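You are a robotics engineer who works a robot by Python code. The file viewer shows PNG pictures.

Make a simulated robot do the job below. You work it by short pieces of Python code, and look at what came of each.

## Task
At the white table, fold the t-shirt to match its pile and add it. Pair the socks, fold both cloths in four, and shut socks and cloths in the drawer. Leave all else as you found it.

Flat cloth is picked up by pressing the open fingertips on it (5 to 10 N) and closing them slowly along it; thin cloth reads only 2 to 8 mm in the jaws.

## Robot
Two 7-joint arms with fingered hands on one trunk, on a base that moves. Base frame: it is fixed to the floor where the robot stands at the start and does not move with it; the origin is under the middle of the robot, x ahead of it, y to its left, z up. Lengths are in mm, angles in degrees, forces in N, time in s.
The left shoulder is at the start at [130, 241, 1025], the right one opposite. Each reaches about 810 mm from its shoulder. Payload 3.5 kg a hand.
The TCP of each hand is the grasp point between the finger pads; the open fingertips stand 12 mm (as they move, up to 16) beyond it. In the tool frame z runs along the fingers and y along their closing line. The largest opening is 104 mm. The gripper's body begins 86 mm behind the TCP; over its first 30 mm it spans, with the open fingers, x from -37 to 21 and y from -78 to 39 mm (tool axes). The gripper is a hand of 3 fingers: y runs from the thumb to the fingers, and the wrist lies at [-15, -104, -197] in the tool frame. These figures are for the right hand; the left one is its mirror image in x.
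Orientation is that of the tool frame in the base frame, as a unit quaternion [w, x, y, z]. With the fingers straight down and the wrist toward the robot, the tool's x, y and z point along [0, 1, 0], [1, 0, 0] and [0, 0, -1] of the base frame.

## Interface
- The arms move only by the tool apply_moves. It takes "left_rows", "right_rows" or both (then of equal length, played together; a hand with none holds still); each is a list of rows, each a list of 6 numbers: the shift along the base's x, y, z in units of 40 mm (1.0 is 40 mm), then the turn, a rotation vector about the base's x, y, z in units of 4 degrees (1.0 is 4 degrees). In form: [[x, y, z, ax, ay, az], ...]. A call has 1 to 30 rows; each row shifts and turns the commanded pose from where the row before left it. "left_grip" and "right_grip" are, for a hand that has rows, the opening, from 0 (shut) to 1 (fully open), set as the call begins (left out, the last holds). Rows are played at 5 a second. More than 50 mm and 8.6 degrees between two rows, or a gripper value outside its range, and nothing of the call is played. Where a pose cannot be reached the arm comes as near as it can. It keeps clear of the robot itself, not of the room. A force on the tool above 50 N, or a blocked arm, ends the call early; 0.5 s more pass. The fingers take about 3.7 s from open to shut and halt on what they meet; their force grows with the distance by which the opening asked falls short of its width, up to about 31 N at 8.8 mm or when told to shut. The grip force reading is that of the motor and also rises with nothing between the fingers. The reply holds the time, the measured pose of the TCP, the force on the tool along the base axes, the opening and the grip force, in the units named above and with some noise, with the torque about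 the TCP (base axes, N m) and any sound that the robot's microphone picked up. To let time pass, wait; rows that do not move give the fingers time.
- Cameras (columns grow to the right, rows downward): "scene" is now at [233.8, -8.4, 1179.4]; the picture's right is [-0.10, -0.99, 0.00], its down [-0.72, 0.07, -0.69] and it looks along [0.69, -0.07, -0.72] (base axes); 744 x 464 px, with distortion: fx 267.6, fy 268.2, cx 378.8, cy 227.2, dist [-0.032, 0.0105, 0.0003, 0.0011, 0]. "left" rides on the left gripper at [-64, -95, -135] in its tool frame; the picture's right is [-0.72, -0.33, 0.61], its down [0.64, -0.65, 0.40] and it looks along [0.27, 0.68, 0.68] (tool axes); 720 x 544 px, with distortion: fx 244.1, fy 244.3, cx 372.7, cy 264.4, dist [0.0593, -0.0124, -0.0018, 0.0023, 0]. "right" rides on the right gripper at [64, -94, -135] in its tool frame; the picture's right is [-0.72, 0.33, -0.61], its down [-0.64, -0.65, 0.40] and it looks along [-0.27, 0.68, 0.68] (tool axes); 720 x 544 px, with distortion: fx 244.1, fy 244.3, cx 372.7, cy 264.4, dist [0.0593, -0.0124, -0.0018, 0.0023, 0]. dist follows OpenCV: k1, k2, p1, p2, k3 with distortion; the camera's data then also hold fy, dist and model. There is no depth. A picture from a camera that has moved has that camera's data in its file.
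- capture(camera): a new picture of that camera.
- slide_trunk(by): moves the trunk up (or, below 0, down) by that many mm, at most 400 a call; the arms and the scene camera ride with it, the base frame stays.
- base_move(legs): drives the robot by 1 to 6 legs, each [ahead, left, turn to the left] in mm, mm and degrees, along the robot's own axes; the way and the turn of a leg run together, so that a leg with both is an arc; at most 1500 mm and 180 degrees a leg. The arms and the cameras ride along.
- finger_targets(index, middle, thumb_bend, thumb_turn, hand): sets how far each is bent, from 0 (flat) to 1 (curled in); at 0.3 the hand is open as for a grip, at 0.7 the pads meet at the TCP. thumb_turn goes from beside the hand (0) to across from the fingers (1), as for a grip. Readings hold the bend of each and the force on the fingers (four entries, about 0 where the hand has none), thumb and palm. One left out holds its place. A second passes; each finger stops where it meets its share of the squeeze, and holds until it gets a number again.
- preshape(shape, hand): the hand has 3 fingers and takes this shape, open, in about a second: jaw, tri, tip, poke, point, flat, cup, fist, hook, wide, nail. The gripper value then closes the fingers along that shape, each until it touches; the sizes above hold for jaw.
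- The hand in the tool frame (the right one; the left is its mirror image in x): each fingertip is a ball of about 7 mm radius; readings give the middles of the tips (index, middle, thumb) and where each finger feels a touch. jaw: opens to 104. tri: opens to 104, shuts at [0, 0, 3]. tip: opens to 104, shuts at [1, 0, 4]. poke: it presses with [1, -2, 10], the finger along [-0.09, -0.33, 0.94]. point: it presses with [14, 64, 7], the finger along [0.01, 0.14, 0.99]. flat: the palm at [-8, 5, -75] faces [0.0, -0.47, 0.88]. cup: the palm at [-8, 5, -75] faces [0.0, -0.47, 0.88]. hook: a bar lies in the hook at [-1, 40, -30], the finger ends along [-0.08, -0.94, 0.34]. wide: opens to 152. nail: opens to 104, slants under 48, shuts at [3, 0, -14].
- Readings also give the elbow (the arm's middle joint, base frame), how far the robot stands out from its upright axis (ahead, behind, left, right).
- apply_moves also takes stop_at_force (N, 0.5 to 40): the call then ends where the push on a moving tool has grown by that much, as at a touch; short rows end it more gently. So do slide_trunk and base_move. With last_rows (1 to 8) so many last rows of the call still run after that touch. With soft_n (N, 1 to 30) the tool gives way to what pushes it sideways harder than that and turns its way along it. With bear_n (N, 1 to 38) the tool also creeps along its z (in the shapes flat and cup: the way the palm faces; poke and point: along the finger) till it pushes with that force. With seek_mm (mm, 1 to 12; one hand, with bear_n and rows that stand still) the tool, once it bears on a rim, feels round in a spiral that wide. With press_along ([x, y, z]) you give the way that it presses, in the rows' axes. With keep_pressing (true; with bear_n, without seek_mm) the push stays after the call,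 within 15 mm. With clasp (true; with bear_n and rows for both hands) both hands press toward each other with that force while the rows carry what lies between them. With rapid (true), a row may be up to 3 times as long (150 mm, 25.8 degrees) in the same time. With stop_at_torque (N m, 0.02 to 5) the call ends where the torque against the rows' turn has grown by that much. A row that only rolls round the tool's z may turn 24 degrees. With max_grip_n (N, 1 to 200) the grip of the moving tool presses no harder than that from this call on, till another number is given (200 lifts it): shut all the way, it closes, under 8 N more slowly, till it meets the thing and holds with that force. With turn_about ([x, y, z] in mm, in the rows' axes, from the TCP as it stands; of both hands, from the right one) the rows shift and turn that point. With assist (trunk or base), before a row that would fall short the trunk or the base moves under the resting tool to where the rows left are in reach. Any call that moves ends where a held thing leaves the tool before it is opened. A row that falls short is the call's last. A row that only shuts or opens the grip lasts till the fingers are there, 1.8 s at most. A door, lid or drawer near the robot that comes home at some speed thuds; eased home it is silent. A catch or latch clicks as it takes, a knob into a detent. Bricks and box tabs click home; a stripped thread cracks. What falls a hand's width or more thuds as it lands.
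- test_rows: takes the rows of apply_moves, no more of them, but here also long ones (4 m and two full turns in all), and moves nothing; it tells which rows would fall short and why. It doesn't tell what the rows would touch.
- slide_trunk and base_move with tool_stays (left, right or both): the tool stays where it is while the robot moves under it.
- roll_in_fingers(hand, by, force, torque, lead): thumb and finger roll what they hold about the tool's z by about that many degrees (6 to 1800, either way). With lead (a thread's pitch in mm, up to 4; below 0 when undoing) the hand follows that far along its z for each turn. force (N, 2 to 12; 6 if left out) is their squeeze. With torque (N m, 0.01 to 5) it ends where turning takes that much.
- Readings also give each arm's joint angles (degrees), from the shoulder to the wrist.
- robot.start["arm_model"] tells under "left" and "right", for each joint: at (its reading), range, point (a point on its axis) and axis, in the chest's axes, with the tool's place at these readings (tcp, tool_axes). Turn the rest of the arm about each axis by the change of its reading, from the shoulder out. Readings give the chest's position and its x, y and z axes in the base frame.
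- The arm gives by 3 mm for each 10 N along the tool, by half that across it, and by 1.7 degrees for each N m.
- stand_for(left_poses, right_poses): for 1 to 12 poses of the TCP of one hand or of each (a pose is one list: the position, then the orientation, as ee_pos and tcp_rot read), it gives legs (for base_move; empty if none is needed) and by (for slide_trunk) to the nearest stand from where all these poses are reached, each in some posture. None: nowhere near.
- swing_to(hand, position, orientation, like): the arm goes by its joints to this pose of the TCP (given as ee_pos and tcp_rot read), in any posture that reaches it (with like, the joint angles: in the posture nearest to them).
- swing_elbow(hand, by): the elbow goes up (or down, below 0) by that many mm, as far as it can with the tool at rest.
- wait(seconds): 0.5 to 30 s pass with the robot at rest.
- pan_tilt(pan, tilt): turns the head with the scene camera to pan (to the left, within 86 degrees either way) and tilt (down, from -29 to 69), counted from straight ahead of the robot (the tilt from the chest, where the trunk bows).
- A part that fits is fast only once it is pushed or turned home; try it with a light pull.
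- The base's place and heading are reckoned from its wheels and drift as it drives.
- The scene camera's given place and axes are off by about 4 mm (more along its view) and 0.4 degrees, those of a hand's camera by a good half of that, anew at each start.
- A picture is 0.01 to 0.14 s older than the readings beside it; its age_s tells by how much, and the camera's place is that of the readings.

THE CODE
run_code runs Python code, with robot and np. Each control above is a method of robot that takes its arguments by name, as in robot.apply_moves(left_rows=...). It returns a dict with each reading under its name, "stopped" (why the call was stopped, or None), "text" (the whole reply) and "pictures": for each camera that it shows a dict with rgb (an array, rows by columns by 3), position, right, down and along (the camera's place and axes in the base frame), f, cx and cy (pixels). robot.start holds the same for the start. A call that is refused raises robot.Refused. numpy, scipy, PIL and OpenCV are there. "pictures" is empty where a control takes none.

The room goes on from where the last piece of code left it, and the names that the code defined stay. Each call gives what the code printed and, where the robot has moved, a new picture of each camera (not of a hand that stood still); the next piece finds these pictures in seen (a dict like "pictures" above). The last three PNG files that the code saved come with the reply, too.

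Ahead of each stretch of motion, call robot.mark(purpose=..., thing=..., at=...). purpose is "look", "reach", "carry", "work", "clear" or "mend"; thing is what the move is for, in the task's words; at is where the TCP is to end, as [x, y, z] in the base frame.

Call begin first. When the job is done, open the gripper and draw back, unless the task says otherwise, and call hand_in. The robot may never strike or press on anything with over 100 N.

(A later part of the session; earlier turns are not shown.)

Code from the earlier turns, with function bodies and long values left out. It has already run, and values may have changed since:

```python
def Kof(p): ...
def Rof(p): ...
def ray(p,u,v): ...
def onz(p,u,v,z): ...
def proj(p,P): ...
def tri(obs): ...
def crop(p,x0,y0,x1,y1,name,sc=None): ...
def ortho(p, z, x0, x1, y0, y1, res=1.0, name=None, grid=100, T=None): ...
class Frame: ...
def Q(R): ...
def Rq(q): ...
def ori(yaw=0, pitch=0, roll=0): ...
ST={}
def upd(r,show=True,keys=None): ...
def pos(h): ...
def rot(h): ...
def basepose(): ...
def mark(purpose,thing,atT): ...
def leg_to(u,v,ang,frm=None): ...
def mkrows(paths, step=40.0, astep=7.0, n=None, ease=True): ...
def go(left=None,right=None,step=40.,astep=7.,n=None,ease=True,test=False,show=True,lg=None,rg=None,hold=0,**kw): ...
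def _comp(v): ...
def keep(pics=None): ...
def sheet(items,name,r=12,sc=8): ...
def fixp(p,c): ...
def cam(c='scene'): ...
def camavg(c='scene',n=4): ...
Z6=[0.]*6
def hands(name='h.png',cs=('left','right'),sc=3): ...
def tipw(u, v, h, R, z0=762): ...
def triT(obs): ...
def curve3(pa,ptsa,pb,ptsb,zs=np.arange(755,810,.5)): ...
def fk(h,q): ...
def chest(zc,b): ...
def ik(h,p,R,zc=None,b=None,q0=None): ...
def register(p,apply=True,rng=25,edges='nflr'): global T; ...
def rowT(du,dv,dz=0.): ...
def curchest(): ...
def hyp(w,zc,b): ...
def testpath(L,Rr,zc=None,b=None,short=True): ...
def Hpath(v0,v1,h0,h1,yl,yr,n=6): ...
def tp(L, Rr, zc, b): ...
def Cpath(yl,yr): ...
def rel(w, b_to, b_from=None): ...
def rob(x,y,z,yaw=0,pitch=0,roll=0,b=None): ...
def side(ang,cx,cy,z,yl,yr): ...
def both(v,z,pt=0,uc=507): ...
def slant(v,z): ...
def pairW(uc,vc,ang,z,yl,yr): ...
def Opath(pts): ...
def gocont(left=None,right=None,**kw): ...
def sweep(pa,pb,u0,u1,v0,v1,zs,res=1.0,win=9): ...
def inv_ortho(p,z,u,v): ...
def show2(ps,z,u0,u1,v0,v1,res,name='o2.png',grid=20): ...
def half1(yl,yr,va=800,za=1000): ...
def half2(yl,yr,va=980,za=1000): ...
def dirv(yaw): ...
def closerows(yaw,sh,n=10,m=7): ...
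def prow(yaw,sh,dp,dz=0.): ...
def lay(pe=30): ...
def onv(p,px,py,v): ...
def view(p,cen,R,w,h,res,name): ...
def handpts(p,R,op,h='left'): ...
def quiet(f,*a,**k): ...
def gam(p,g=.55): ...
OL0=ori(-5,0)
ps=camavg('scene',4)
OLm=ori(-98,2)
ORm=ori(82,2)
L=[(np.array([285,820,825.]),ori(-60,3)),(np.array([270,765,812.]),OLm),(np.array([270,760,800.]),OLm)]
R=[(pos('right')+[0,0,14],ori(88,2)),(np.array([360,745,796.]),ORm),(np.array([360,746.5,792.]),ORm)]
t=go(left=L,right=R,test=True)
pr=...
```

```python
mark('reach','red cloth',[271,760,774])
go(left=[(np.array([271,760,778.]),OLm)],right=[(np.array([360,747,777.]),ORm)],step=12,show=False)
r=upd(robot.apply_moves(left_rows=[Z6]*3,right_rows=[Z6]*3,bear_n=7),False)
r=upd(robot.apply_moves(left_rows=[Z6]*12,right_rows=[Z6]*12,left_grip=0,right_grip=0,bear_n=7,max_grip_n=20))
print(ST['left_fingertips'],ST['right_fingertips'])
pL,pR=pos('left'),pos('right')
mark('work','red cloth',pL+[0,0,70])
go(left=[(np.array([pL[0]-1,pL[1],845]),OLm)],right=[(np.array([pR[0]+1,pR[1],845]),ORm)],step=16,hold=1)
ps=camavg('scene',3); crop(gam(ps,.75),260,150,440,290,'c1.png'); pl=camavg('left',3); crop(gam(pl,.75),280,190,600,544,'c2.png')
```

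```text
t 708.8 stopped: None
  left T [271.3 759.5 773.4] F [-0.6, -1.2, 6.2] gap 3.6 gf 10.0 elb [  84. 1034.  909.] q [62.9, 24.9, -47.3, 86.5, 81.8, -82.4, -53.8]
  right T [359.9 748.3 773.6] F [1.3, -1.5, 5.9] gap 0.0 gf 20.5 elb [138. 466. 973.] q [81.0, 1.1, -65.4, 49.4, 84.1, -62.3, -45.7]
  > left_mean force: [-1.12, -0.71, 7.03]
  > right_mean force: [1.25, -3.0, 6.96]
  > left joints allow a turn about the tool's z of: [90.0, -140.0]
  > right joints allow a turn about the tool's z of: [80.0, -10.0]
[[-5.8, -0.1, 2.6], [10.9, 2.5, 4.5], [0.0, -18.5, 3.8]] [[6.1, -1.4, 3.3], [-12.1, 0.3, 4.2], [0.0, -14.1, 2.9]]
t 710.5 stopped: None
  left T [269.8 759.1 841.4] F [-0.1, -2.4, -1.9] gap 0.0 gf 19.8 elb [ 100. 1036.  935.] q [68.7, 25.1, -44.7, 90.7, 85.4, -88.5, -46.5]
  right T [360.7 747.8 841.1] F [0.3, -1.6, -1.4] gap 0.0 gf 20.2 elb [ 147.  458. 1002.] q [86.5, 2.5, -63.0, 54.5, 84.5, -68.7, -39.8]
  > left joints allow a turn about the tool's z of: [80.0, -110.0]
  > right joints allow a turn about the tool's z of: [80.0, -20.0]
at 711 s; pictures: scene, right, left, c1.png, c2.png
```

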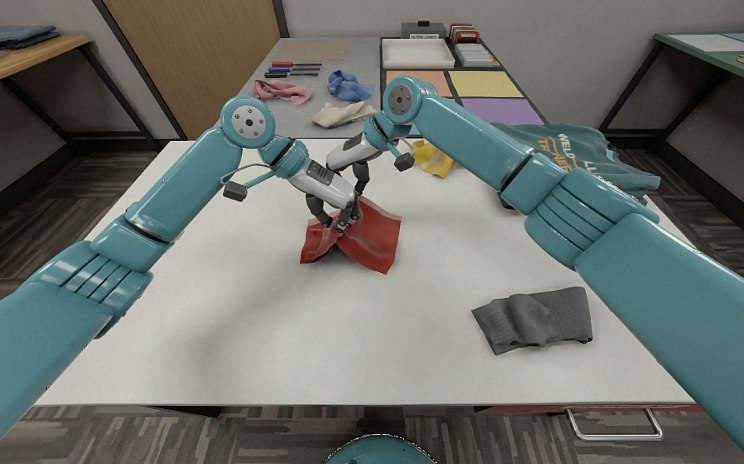

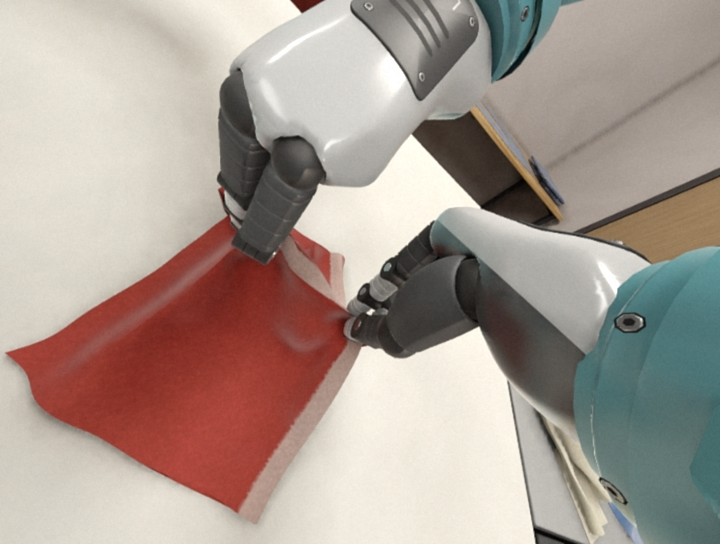

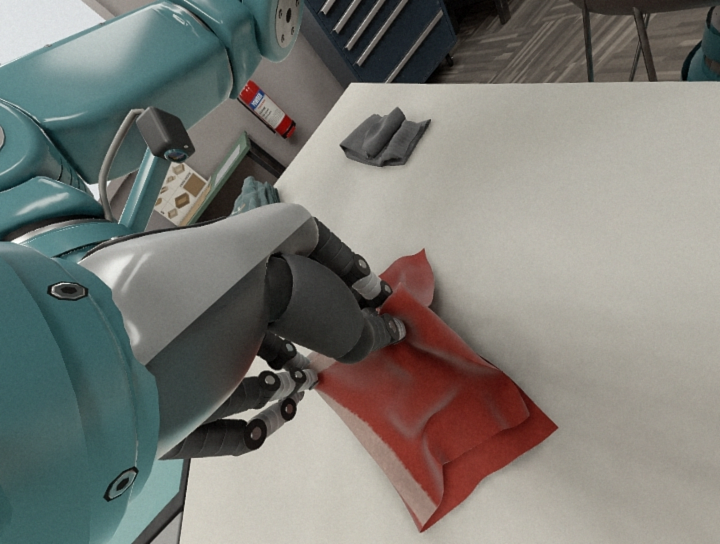

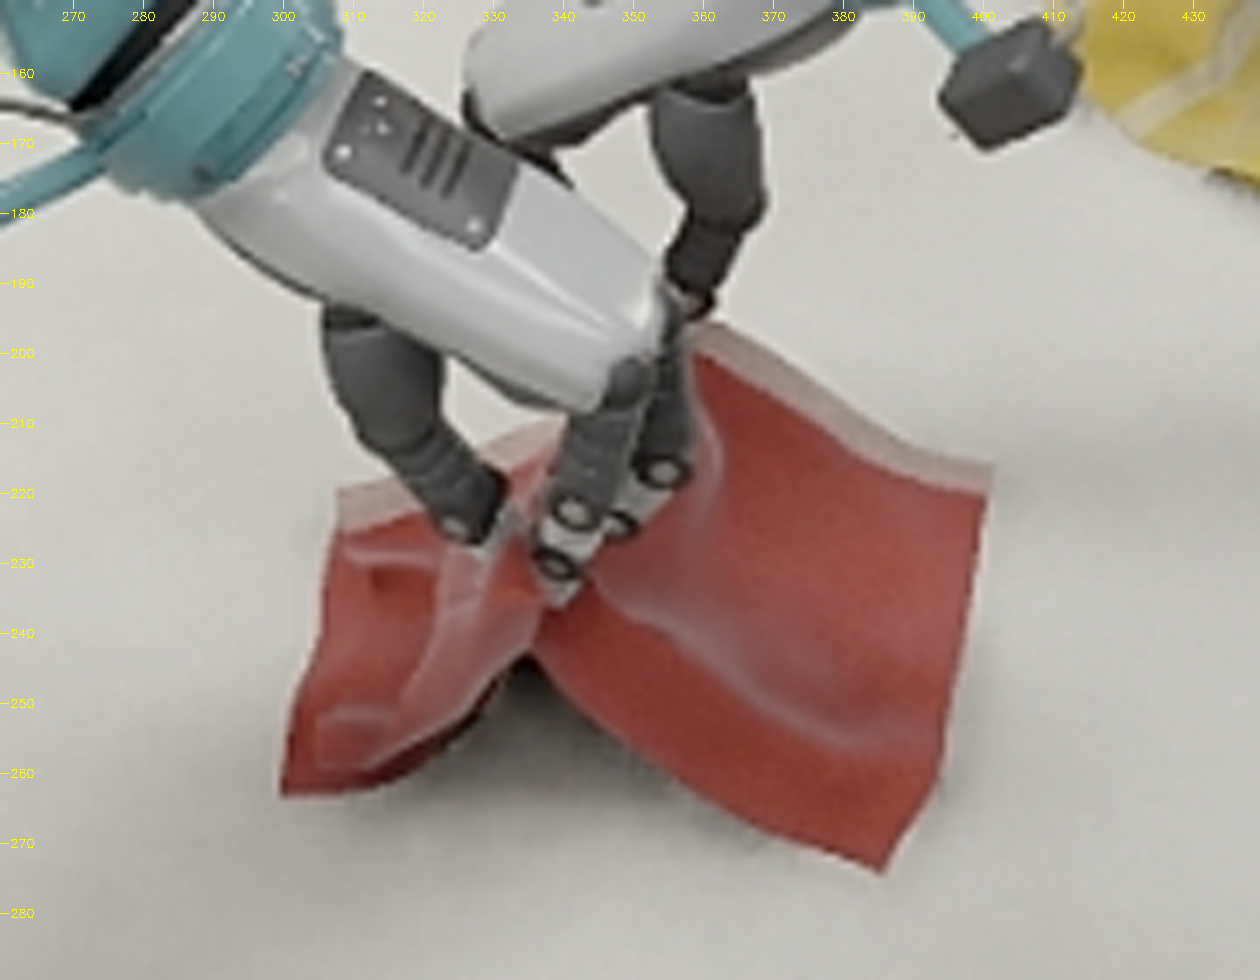

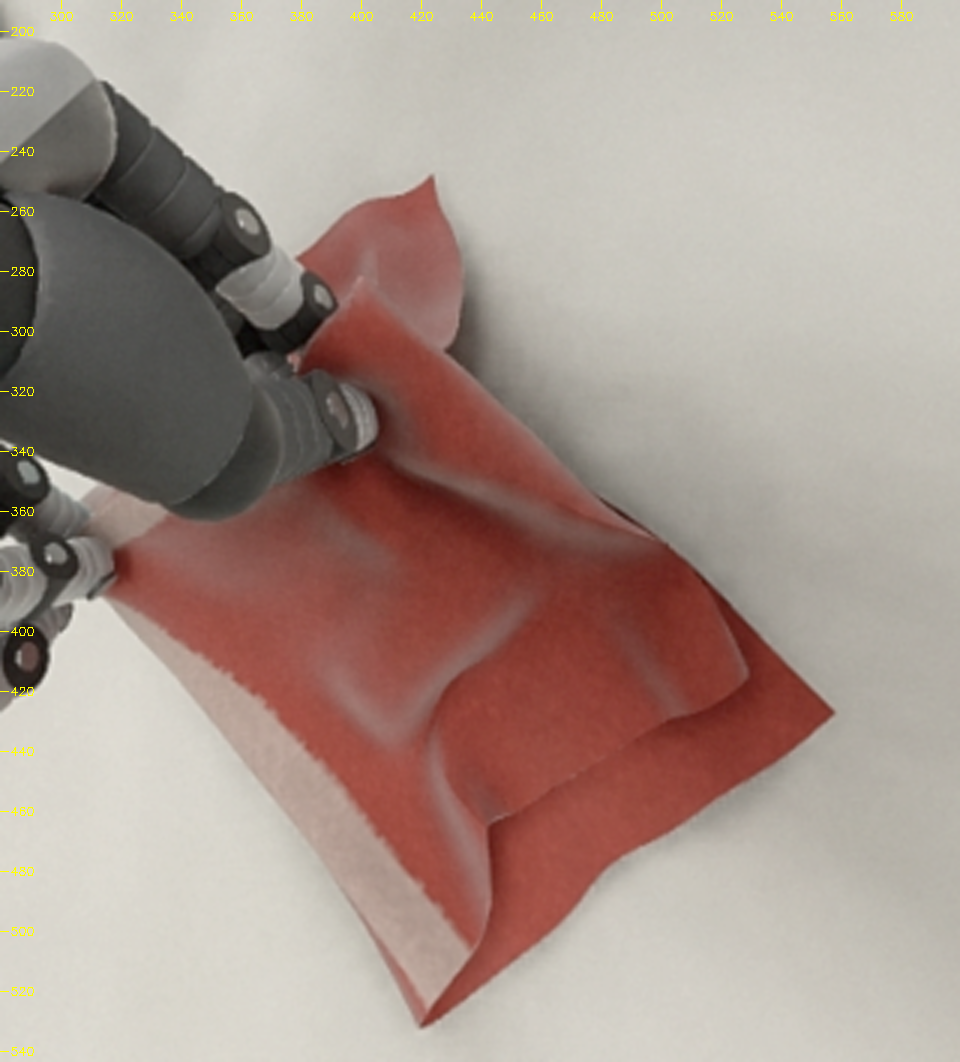

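```python
OLm=ori(-91,4); ORm=ori(89,4)
L=[(np.array([268,752,935.]),OLm)]; R=[(np.array([362,750,935.]),ORm)]
t=go(left=L,right=R,test=True)
if 'every row is in reach' in t['text']:
    mark('work','red cloth',L[-1][0])
    go(left=L,right=R,step=20,hold=2)
    ps=camavg('scene',3); crop(gam(ps,.75),260,120,440,280,'c1.png'); pl=camavg('left',3); crop(gam(pl,.75),280,190,600,544,'c2.png')
```

```text
TEST 3 every row is in reach
left fingertips at the last pose, as now bent (base frame): [[662.0, 300.0, 932.0], [679.0, 305.0, 930.0], [665.0, 314.0, 931.0]]
right fingertips at the last pose, as now bent (base frame): [[753.0, 326.0, 932.0], [771.0, 332.0, 931.0], [763.0, 315.0, 931.0]]
t 712.4 stopped: None
  left T [268.5 752.  935.2] F [0.9, -1.7, -1.7] gap 0.0 gf 19.8 elb [ 119. 1033.  972.] q [77.0, 24.3, -40.5, 94.8, 88.2, -92.6, -31.5]
  right T [361.8 750.3 934.9] F [-0.6, -2.0, -1.3] gap 0.0 gf 20.1 elb [ 156.  473. 1053.] q [95.8, -0.8, -57.1, 48.1, 89.9, -79.0, -45.6]
  > left_mean force: [1.0, -1.78, -1.71]
  > right_mean force: [-0.43, -2.24, -1.3]
  > left joints allow a turn about the tool's z of: [100.0, -170.0]
  > right joints allow a turn about the tool's z of: [90.0, -10.0]
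at 713 s; pictures: scene, right, left, c1.png, c2.png
```

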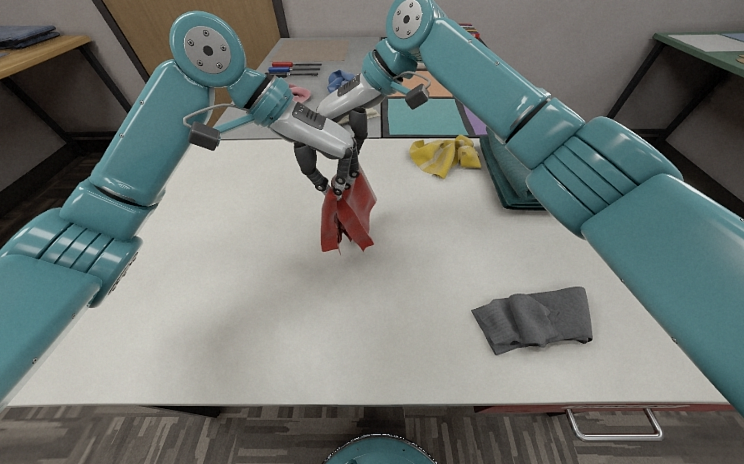

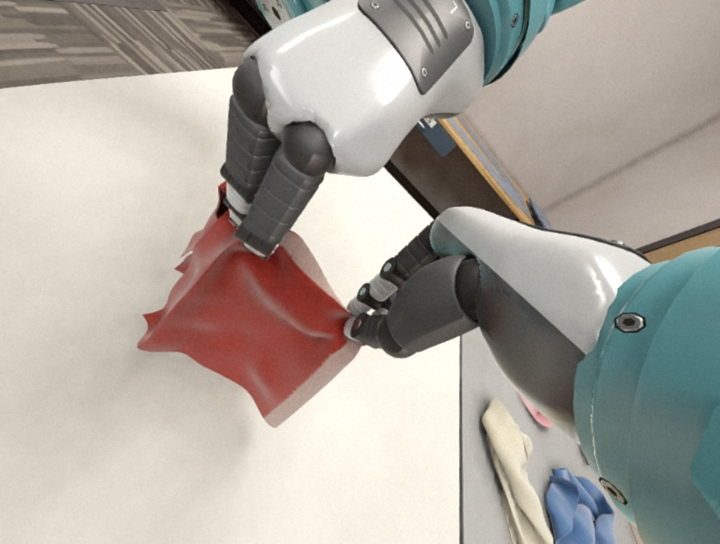

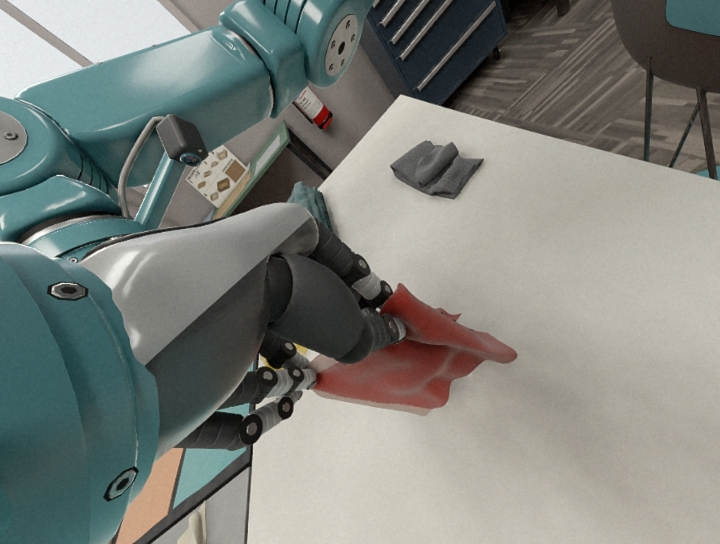

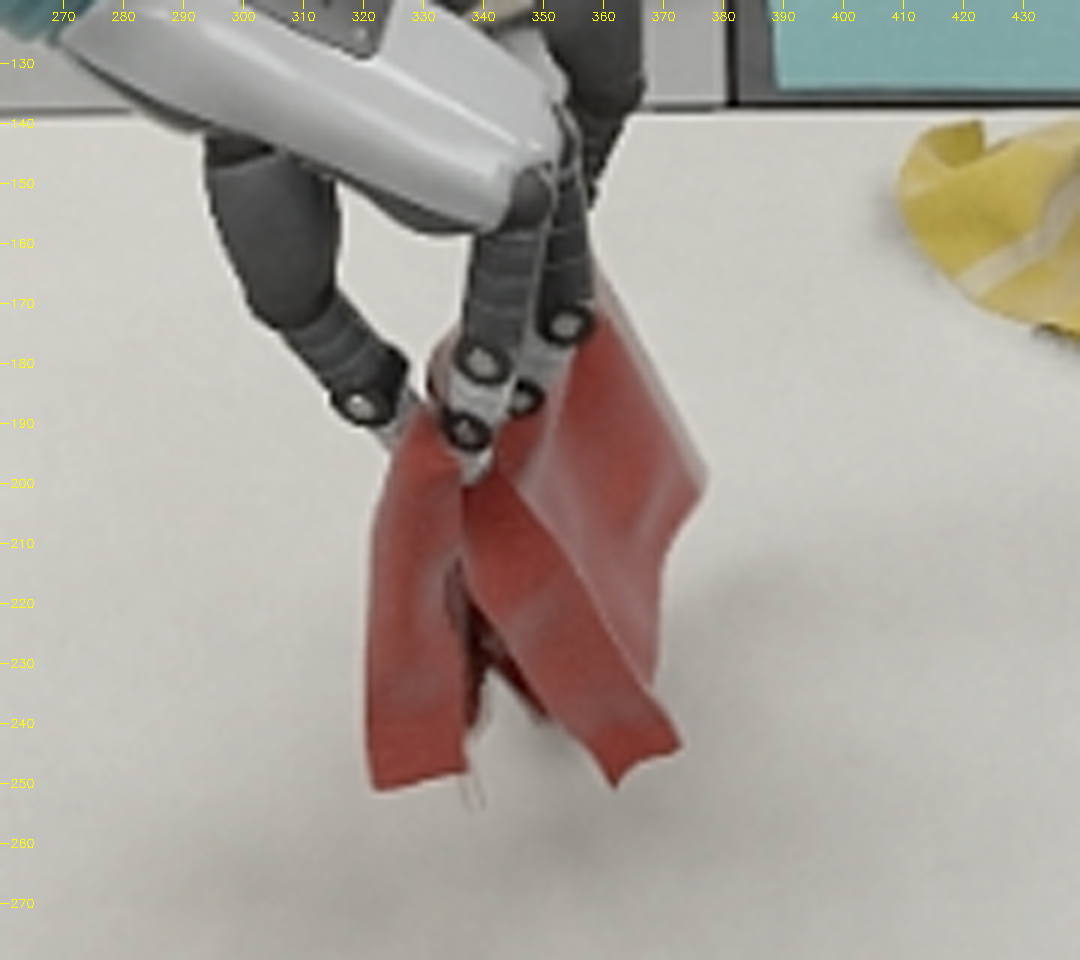

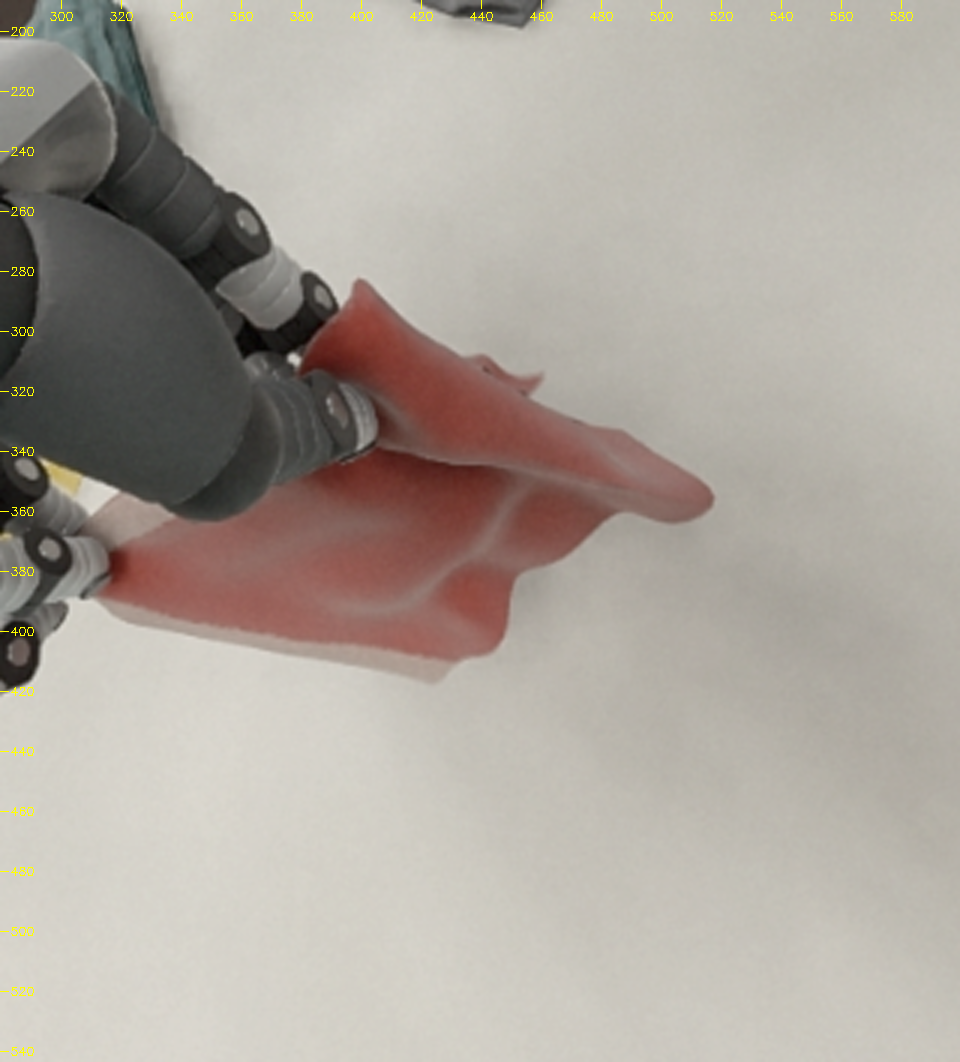

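```python
pts=[(660,935,4),(612,925,8),(640,900,14),(690,872,20),(735,828,24),(757,795,26),(762,780,26)]
L=[(np.array([262,v+2,z],float),ori(-91,p)) for v,z,p in pts]; R=[(np.array([356,v,z],float),ori(89,4-p*.5)) for v,z,p in pts]
t=go(left=L,right=R,test=True)
if 'every row is in reach' in t['text']:
    mark('work','red cloth',L[-1][0])
    go(left=L,right=R,step=22,hold=1)
    ps=camavg('scene',3); crop(gam(ps,.75),280,150,460,300,'c1.png')
```

```text
TEST 11 every row is in reach
left fingertips at the last pose, as now bent (base frame): [[653.0, 308.0, 777.0], [670.0, 313.0, 776.0], [656.0, 321.0, 771.0]]
right fingertips at the last pose, as now bent (base frame): [[744.0, 335.0, 777.0], [763.0, 340.0, 776.0], [755.0, 324.0, 779.0]]
t 717.7 stopped: None
  left T [261.6 764.1 780.3] F [2.7, -2.4, -0.4] gap 0.0 gf 20.2 elb [  27. 1057.  866.] q [47.0, 28.3, -31.3, 88.6, 96.1, -73.5, -64.3]
  right T [356.5 762.1 779.3] F [-1.1, -2.3, -0.1] gap 0.0 gf 19.8 elb [ 138.  537. 1022.] q [91.2, -12.3, -78.6, 27.4, 94.7, -68.1, -55.6]
  > left joints allow a turn about the tool's z of: [130.0, -140.0]
  > right joints allow a turn about the tool's z of: [100.0, 0.0]
at 718 s; pictures: scene, right, left, c1.png
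```

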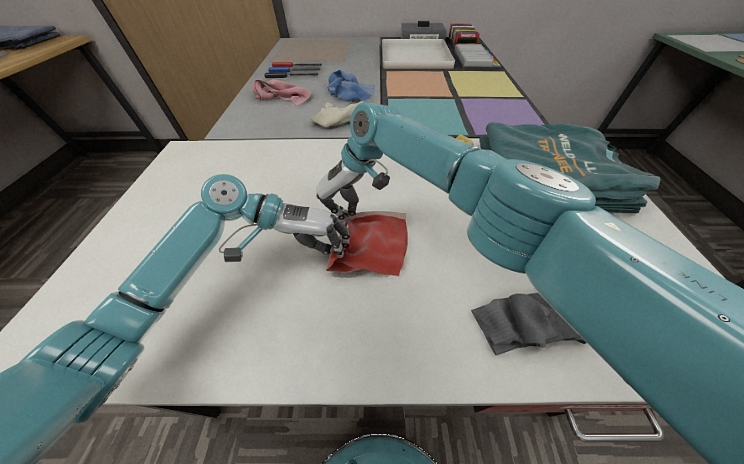

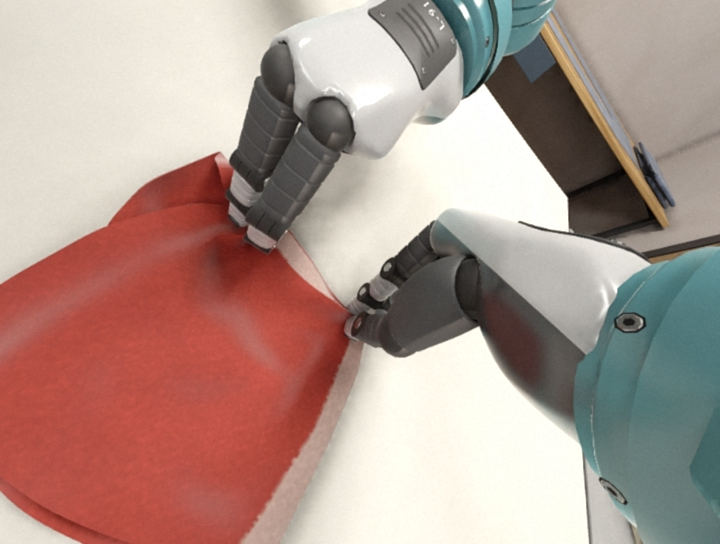

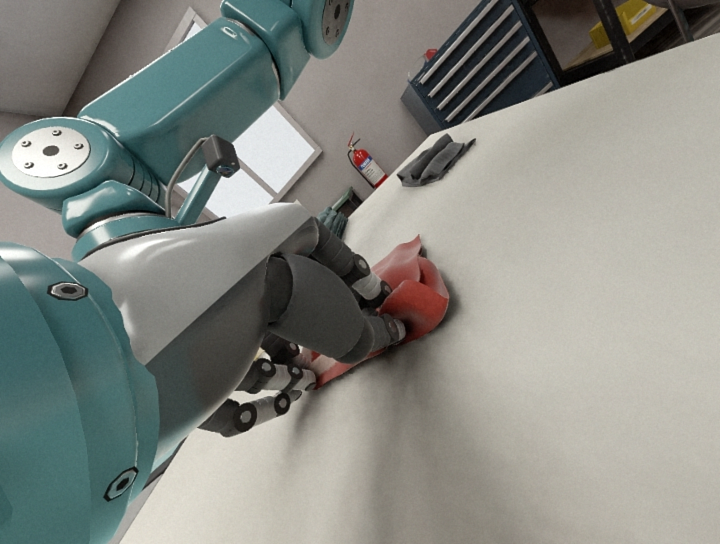

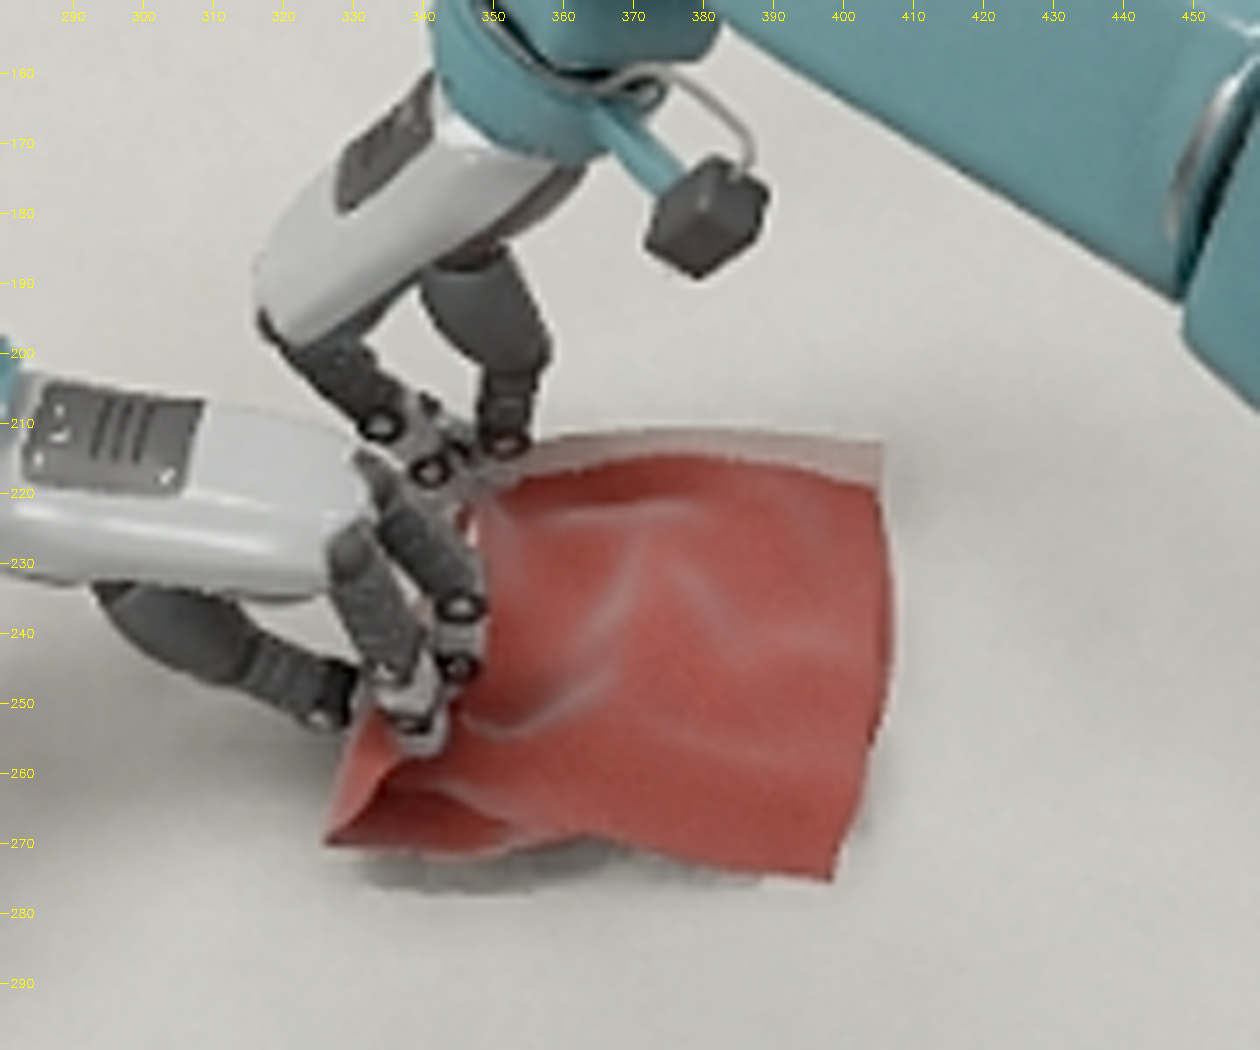

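```python
pL,pR=pos('left'),pos('right'); RL,RR=rot('left'),rot('right')
mark('clear','red cloth',pL+[0,60,60])
r=gocont(left=[(pL+[0,8,7],RL)],right=[(pR+[0,8,7],RR)],n=3,hold=1,lg=.2,rg=.2,show=False)
L=[(pL+[0,34,12],RL),(pL+[0,50,45],ori(-85,20)),(pL+[-10,130,120],ori(-55,15))]
R=[(pR+[0,30,12],RR),(pR+[0,36,50],ori(85,0)),(pR+[-10,-110,150],ori(50,15))]
t=go(left=L,right=R,test=True)
if 'every row is in reach' in t['text']:
    r=gocont(left=L,right=R,step=26,astep=8)
ps=camavg('scene',4); pl=camavg('left',3); pr=camavg('right',3); show2([gam(ps,.75)],768,190,420,580,830,.3,'o.png',grid=50)
```

```text
TEST 9 right hand would fall short: row 1 (row 1: joint 2 at its end (1 is at the shoulder); short by 10.0 mm and 0.0 degrees; another posture of the arm reaches the last pose; with assist the robot looks for a place from which the rows are in reach)
left fingertips at the last pose, as now bent (base frame): [[621.0, 417.0, 901.0], [632.0, 430.0, 902.0], [597.0, 443.0, 892.0]]
right fingertips at the last pose, as now bent (base frame): [[775.0, 250.0, 930.0], [791.0, 243.0, 930.0], [767.0, 214.0, 922.0]]
at 719 s; pictures: scene, right, left, o.png
```

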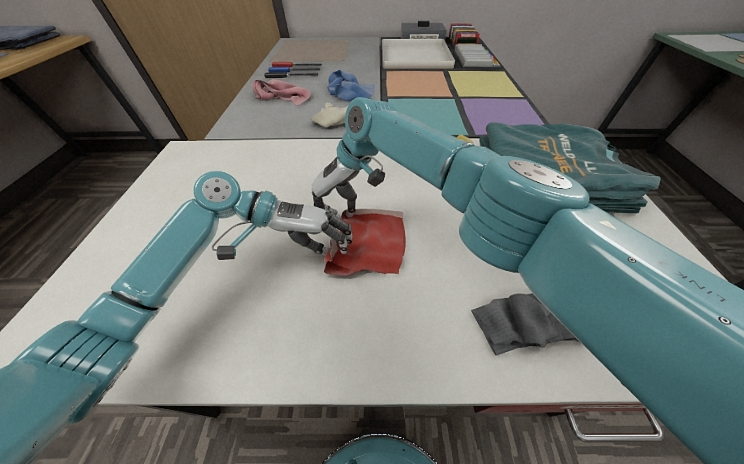

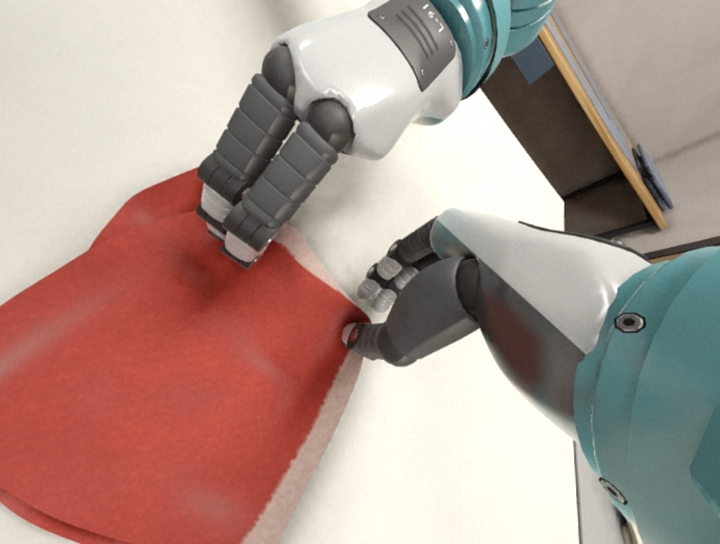

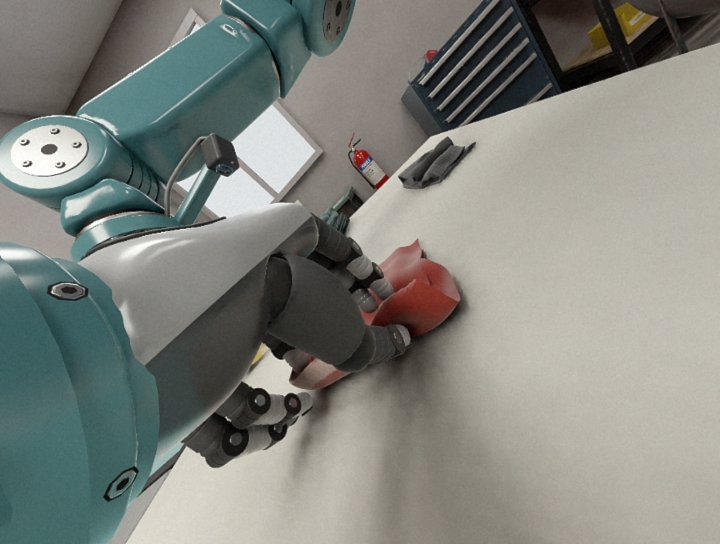

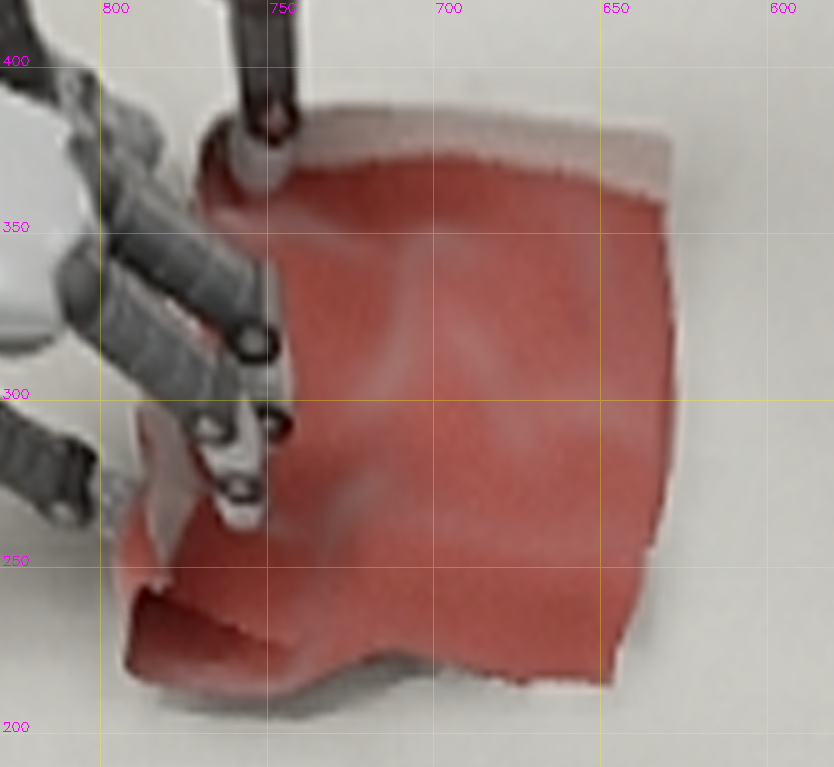

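```python
pL,pR=pos('left'),pos('right'); RL,RR=rot('left'),rot('right')
L=[(pL+[0,26,3],RL),(pL+[0,48,36],ori(-85,20)),(pL+[-10,125,110],ori(-55,15))]
R=[(pR+[0,8,12],ori(88,0)),(pR+[0,8,48],ori(84,6)),(pR+[-10,-150,150],ori(50,15))]
t=go(left=L,right=R,test=True)
if 'every row is in reach' in t['text']:
    mark('clear','red cloth',L[-1][0])
    r=gocont(left=L,right=R,step=26,astep=8)
ps=camavg('scene',4); pl=camavg('left',3); pr=camavg('right',3); show2([gam(ps,.75)],768,190,420,580,830,.3,'o.png',grid=50)
```

```text
TEST 10 every row is in reach
left fingertips at the last pose, as now bent (base frame): [[620.0, 420.0, 897.0], [631.0, 433.0, 898.0], [596.0, 446.0, 889.0]]
right fingertips at the last pose, as now bent (base frame): [[785.0, 219.0, 937.0], [801.0, 212.0, 937.0], [777.0, 183.0, 929.0]]
t 721.8 stopped: None
  left T [252.  897.3 897.2] F [-0.6, -1.2, -0.8] gap 23.4 gf 0.1 elb [ -33. 1174.  943.] q [43.0, 56.5, -17.8, 121.1, 83.4, -66.1, -14.3]
  right T [347.1 620.  936.5] F [0.5, -0.9, -0.5] gap 22.0 gf 0.0 elb [ 100.  270. 1059.] q [97.3, 40.6, -77.5, 101.7, 76.6, -48.1, 12.9]
  > left joints allow a turn about the tool's z of: [180.0, -150.0]
  > right joints allow a turn about the tool's z of: [180.0, -120.0]
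at 722 s; pictures: scene, right, left, o.png
```

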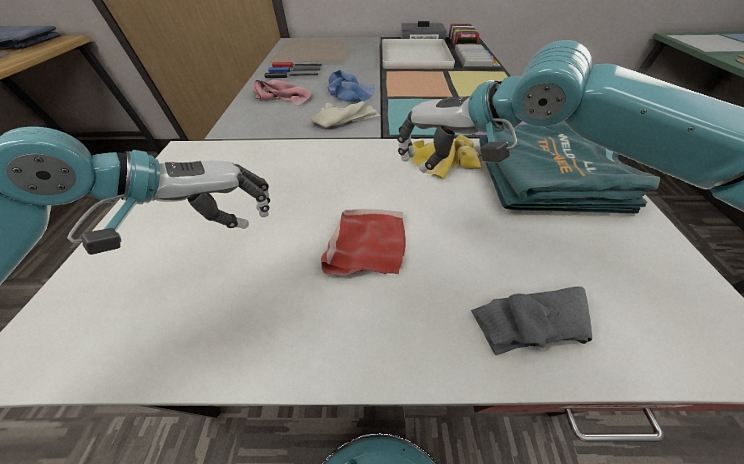

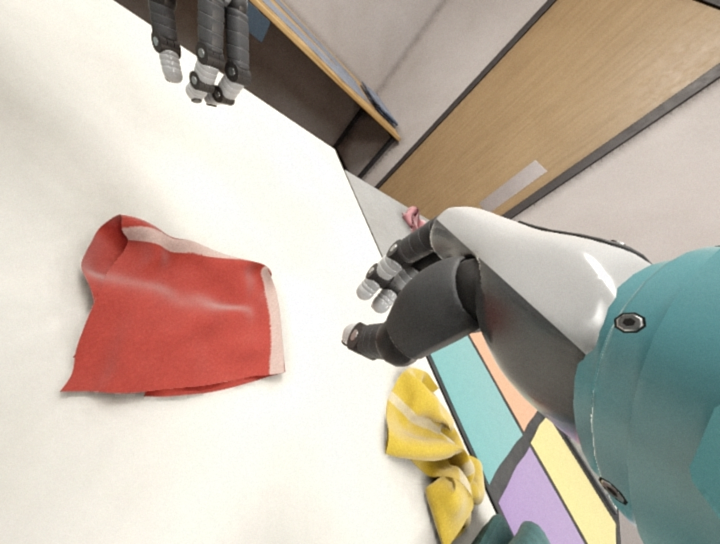

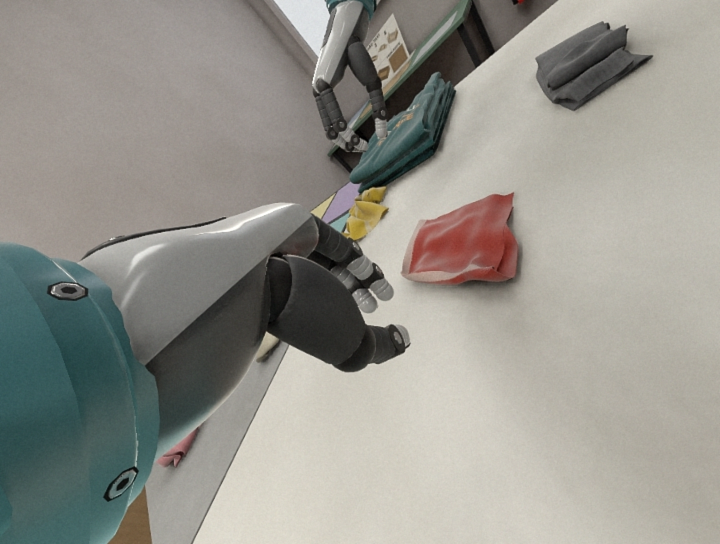

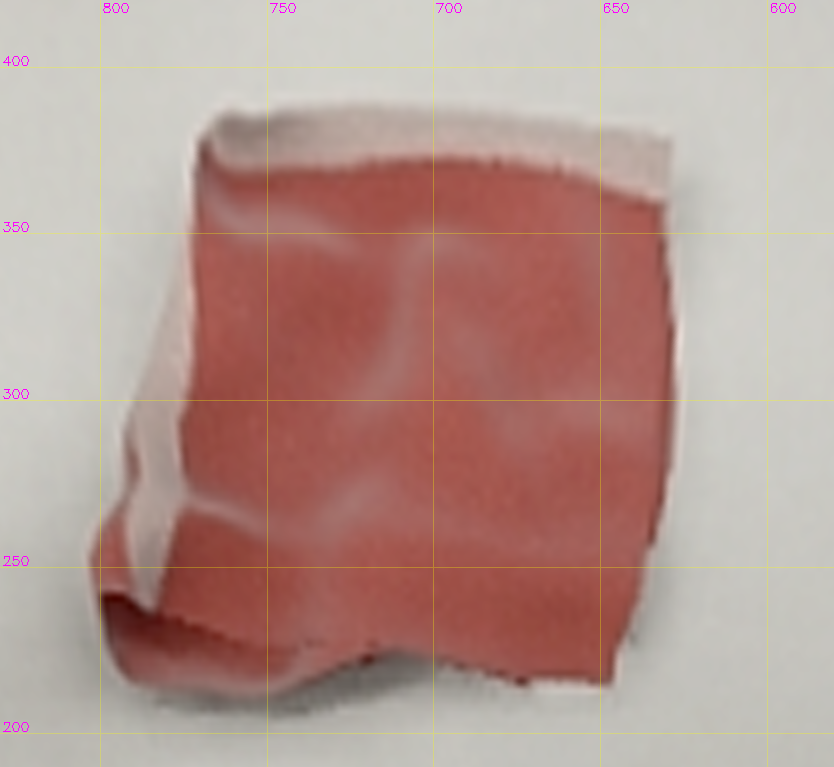

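```python
ps=camavg('scene',6); pr=camavg('right',6); pl=camavg('left',6)
crop(pr,370,350,510,544,'c3.png'); crop(ps,400,120,500,190,'c1.png'); crop(gam(pl,.8),335,175,400,250,'c2.png')
```

```text
at 722 s; pictures: c3.png, c1.png, c2.png
```

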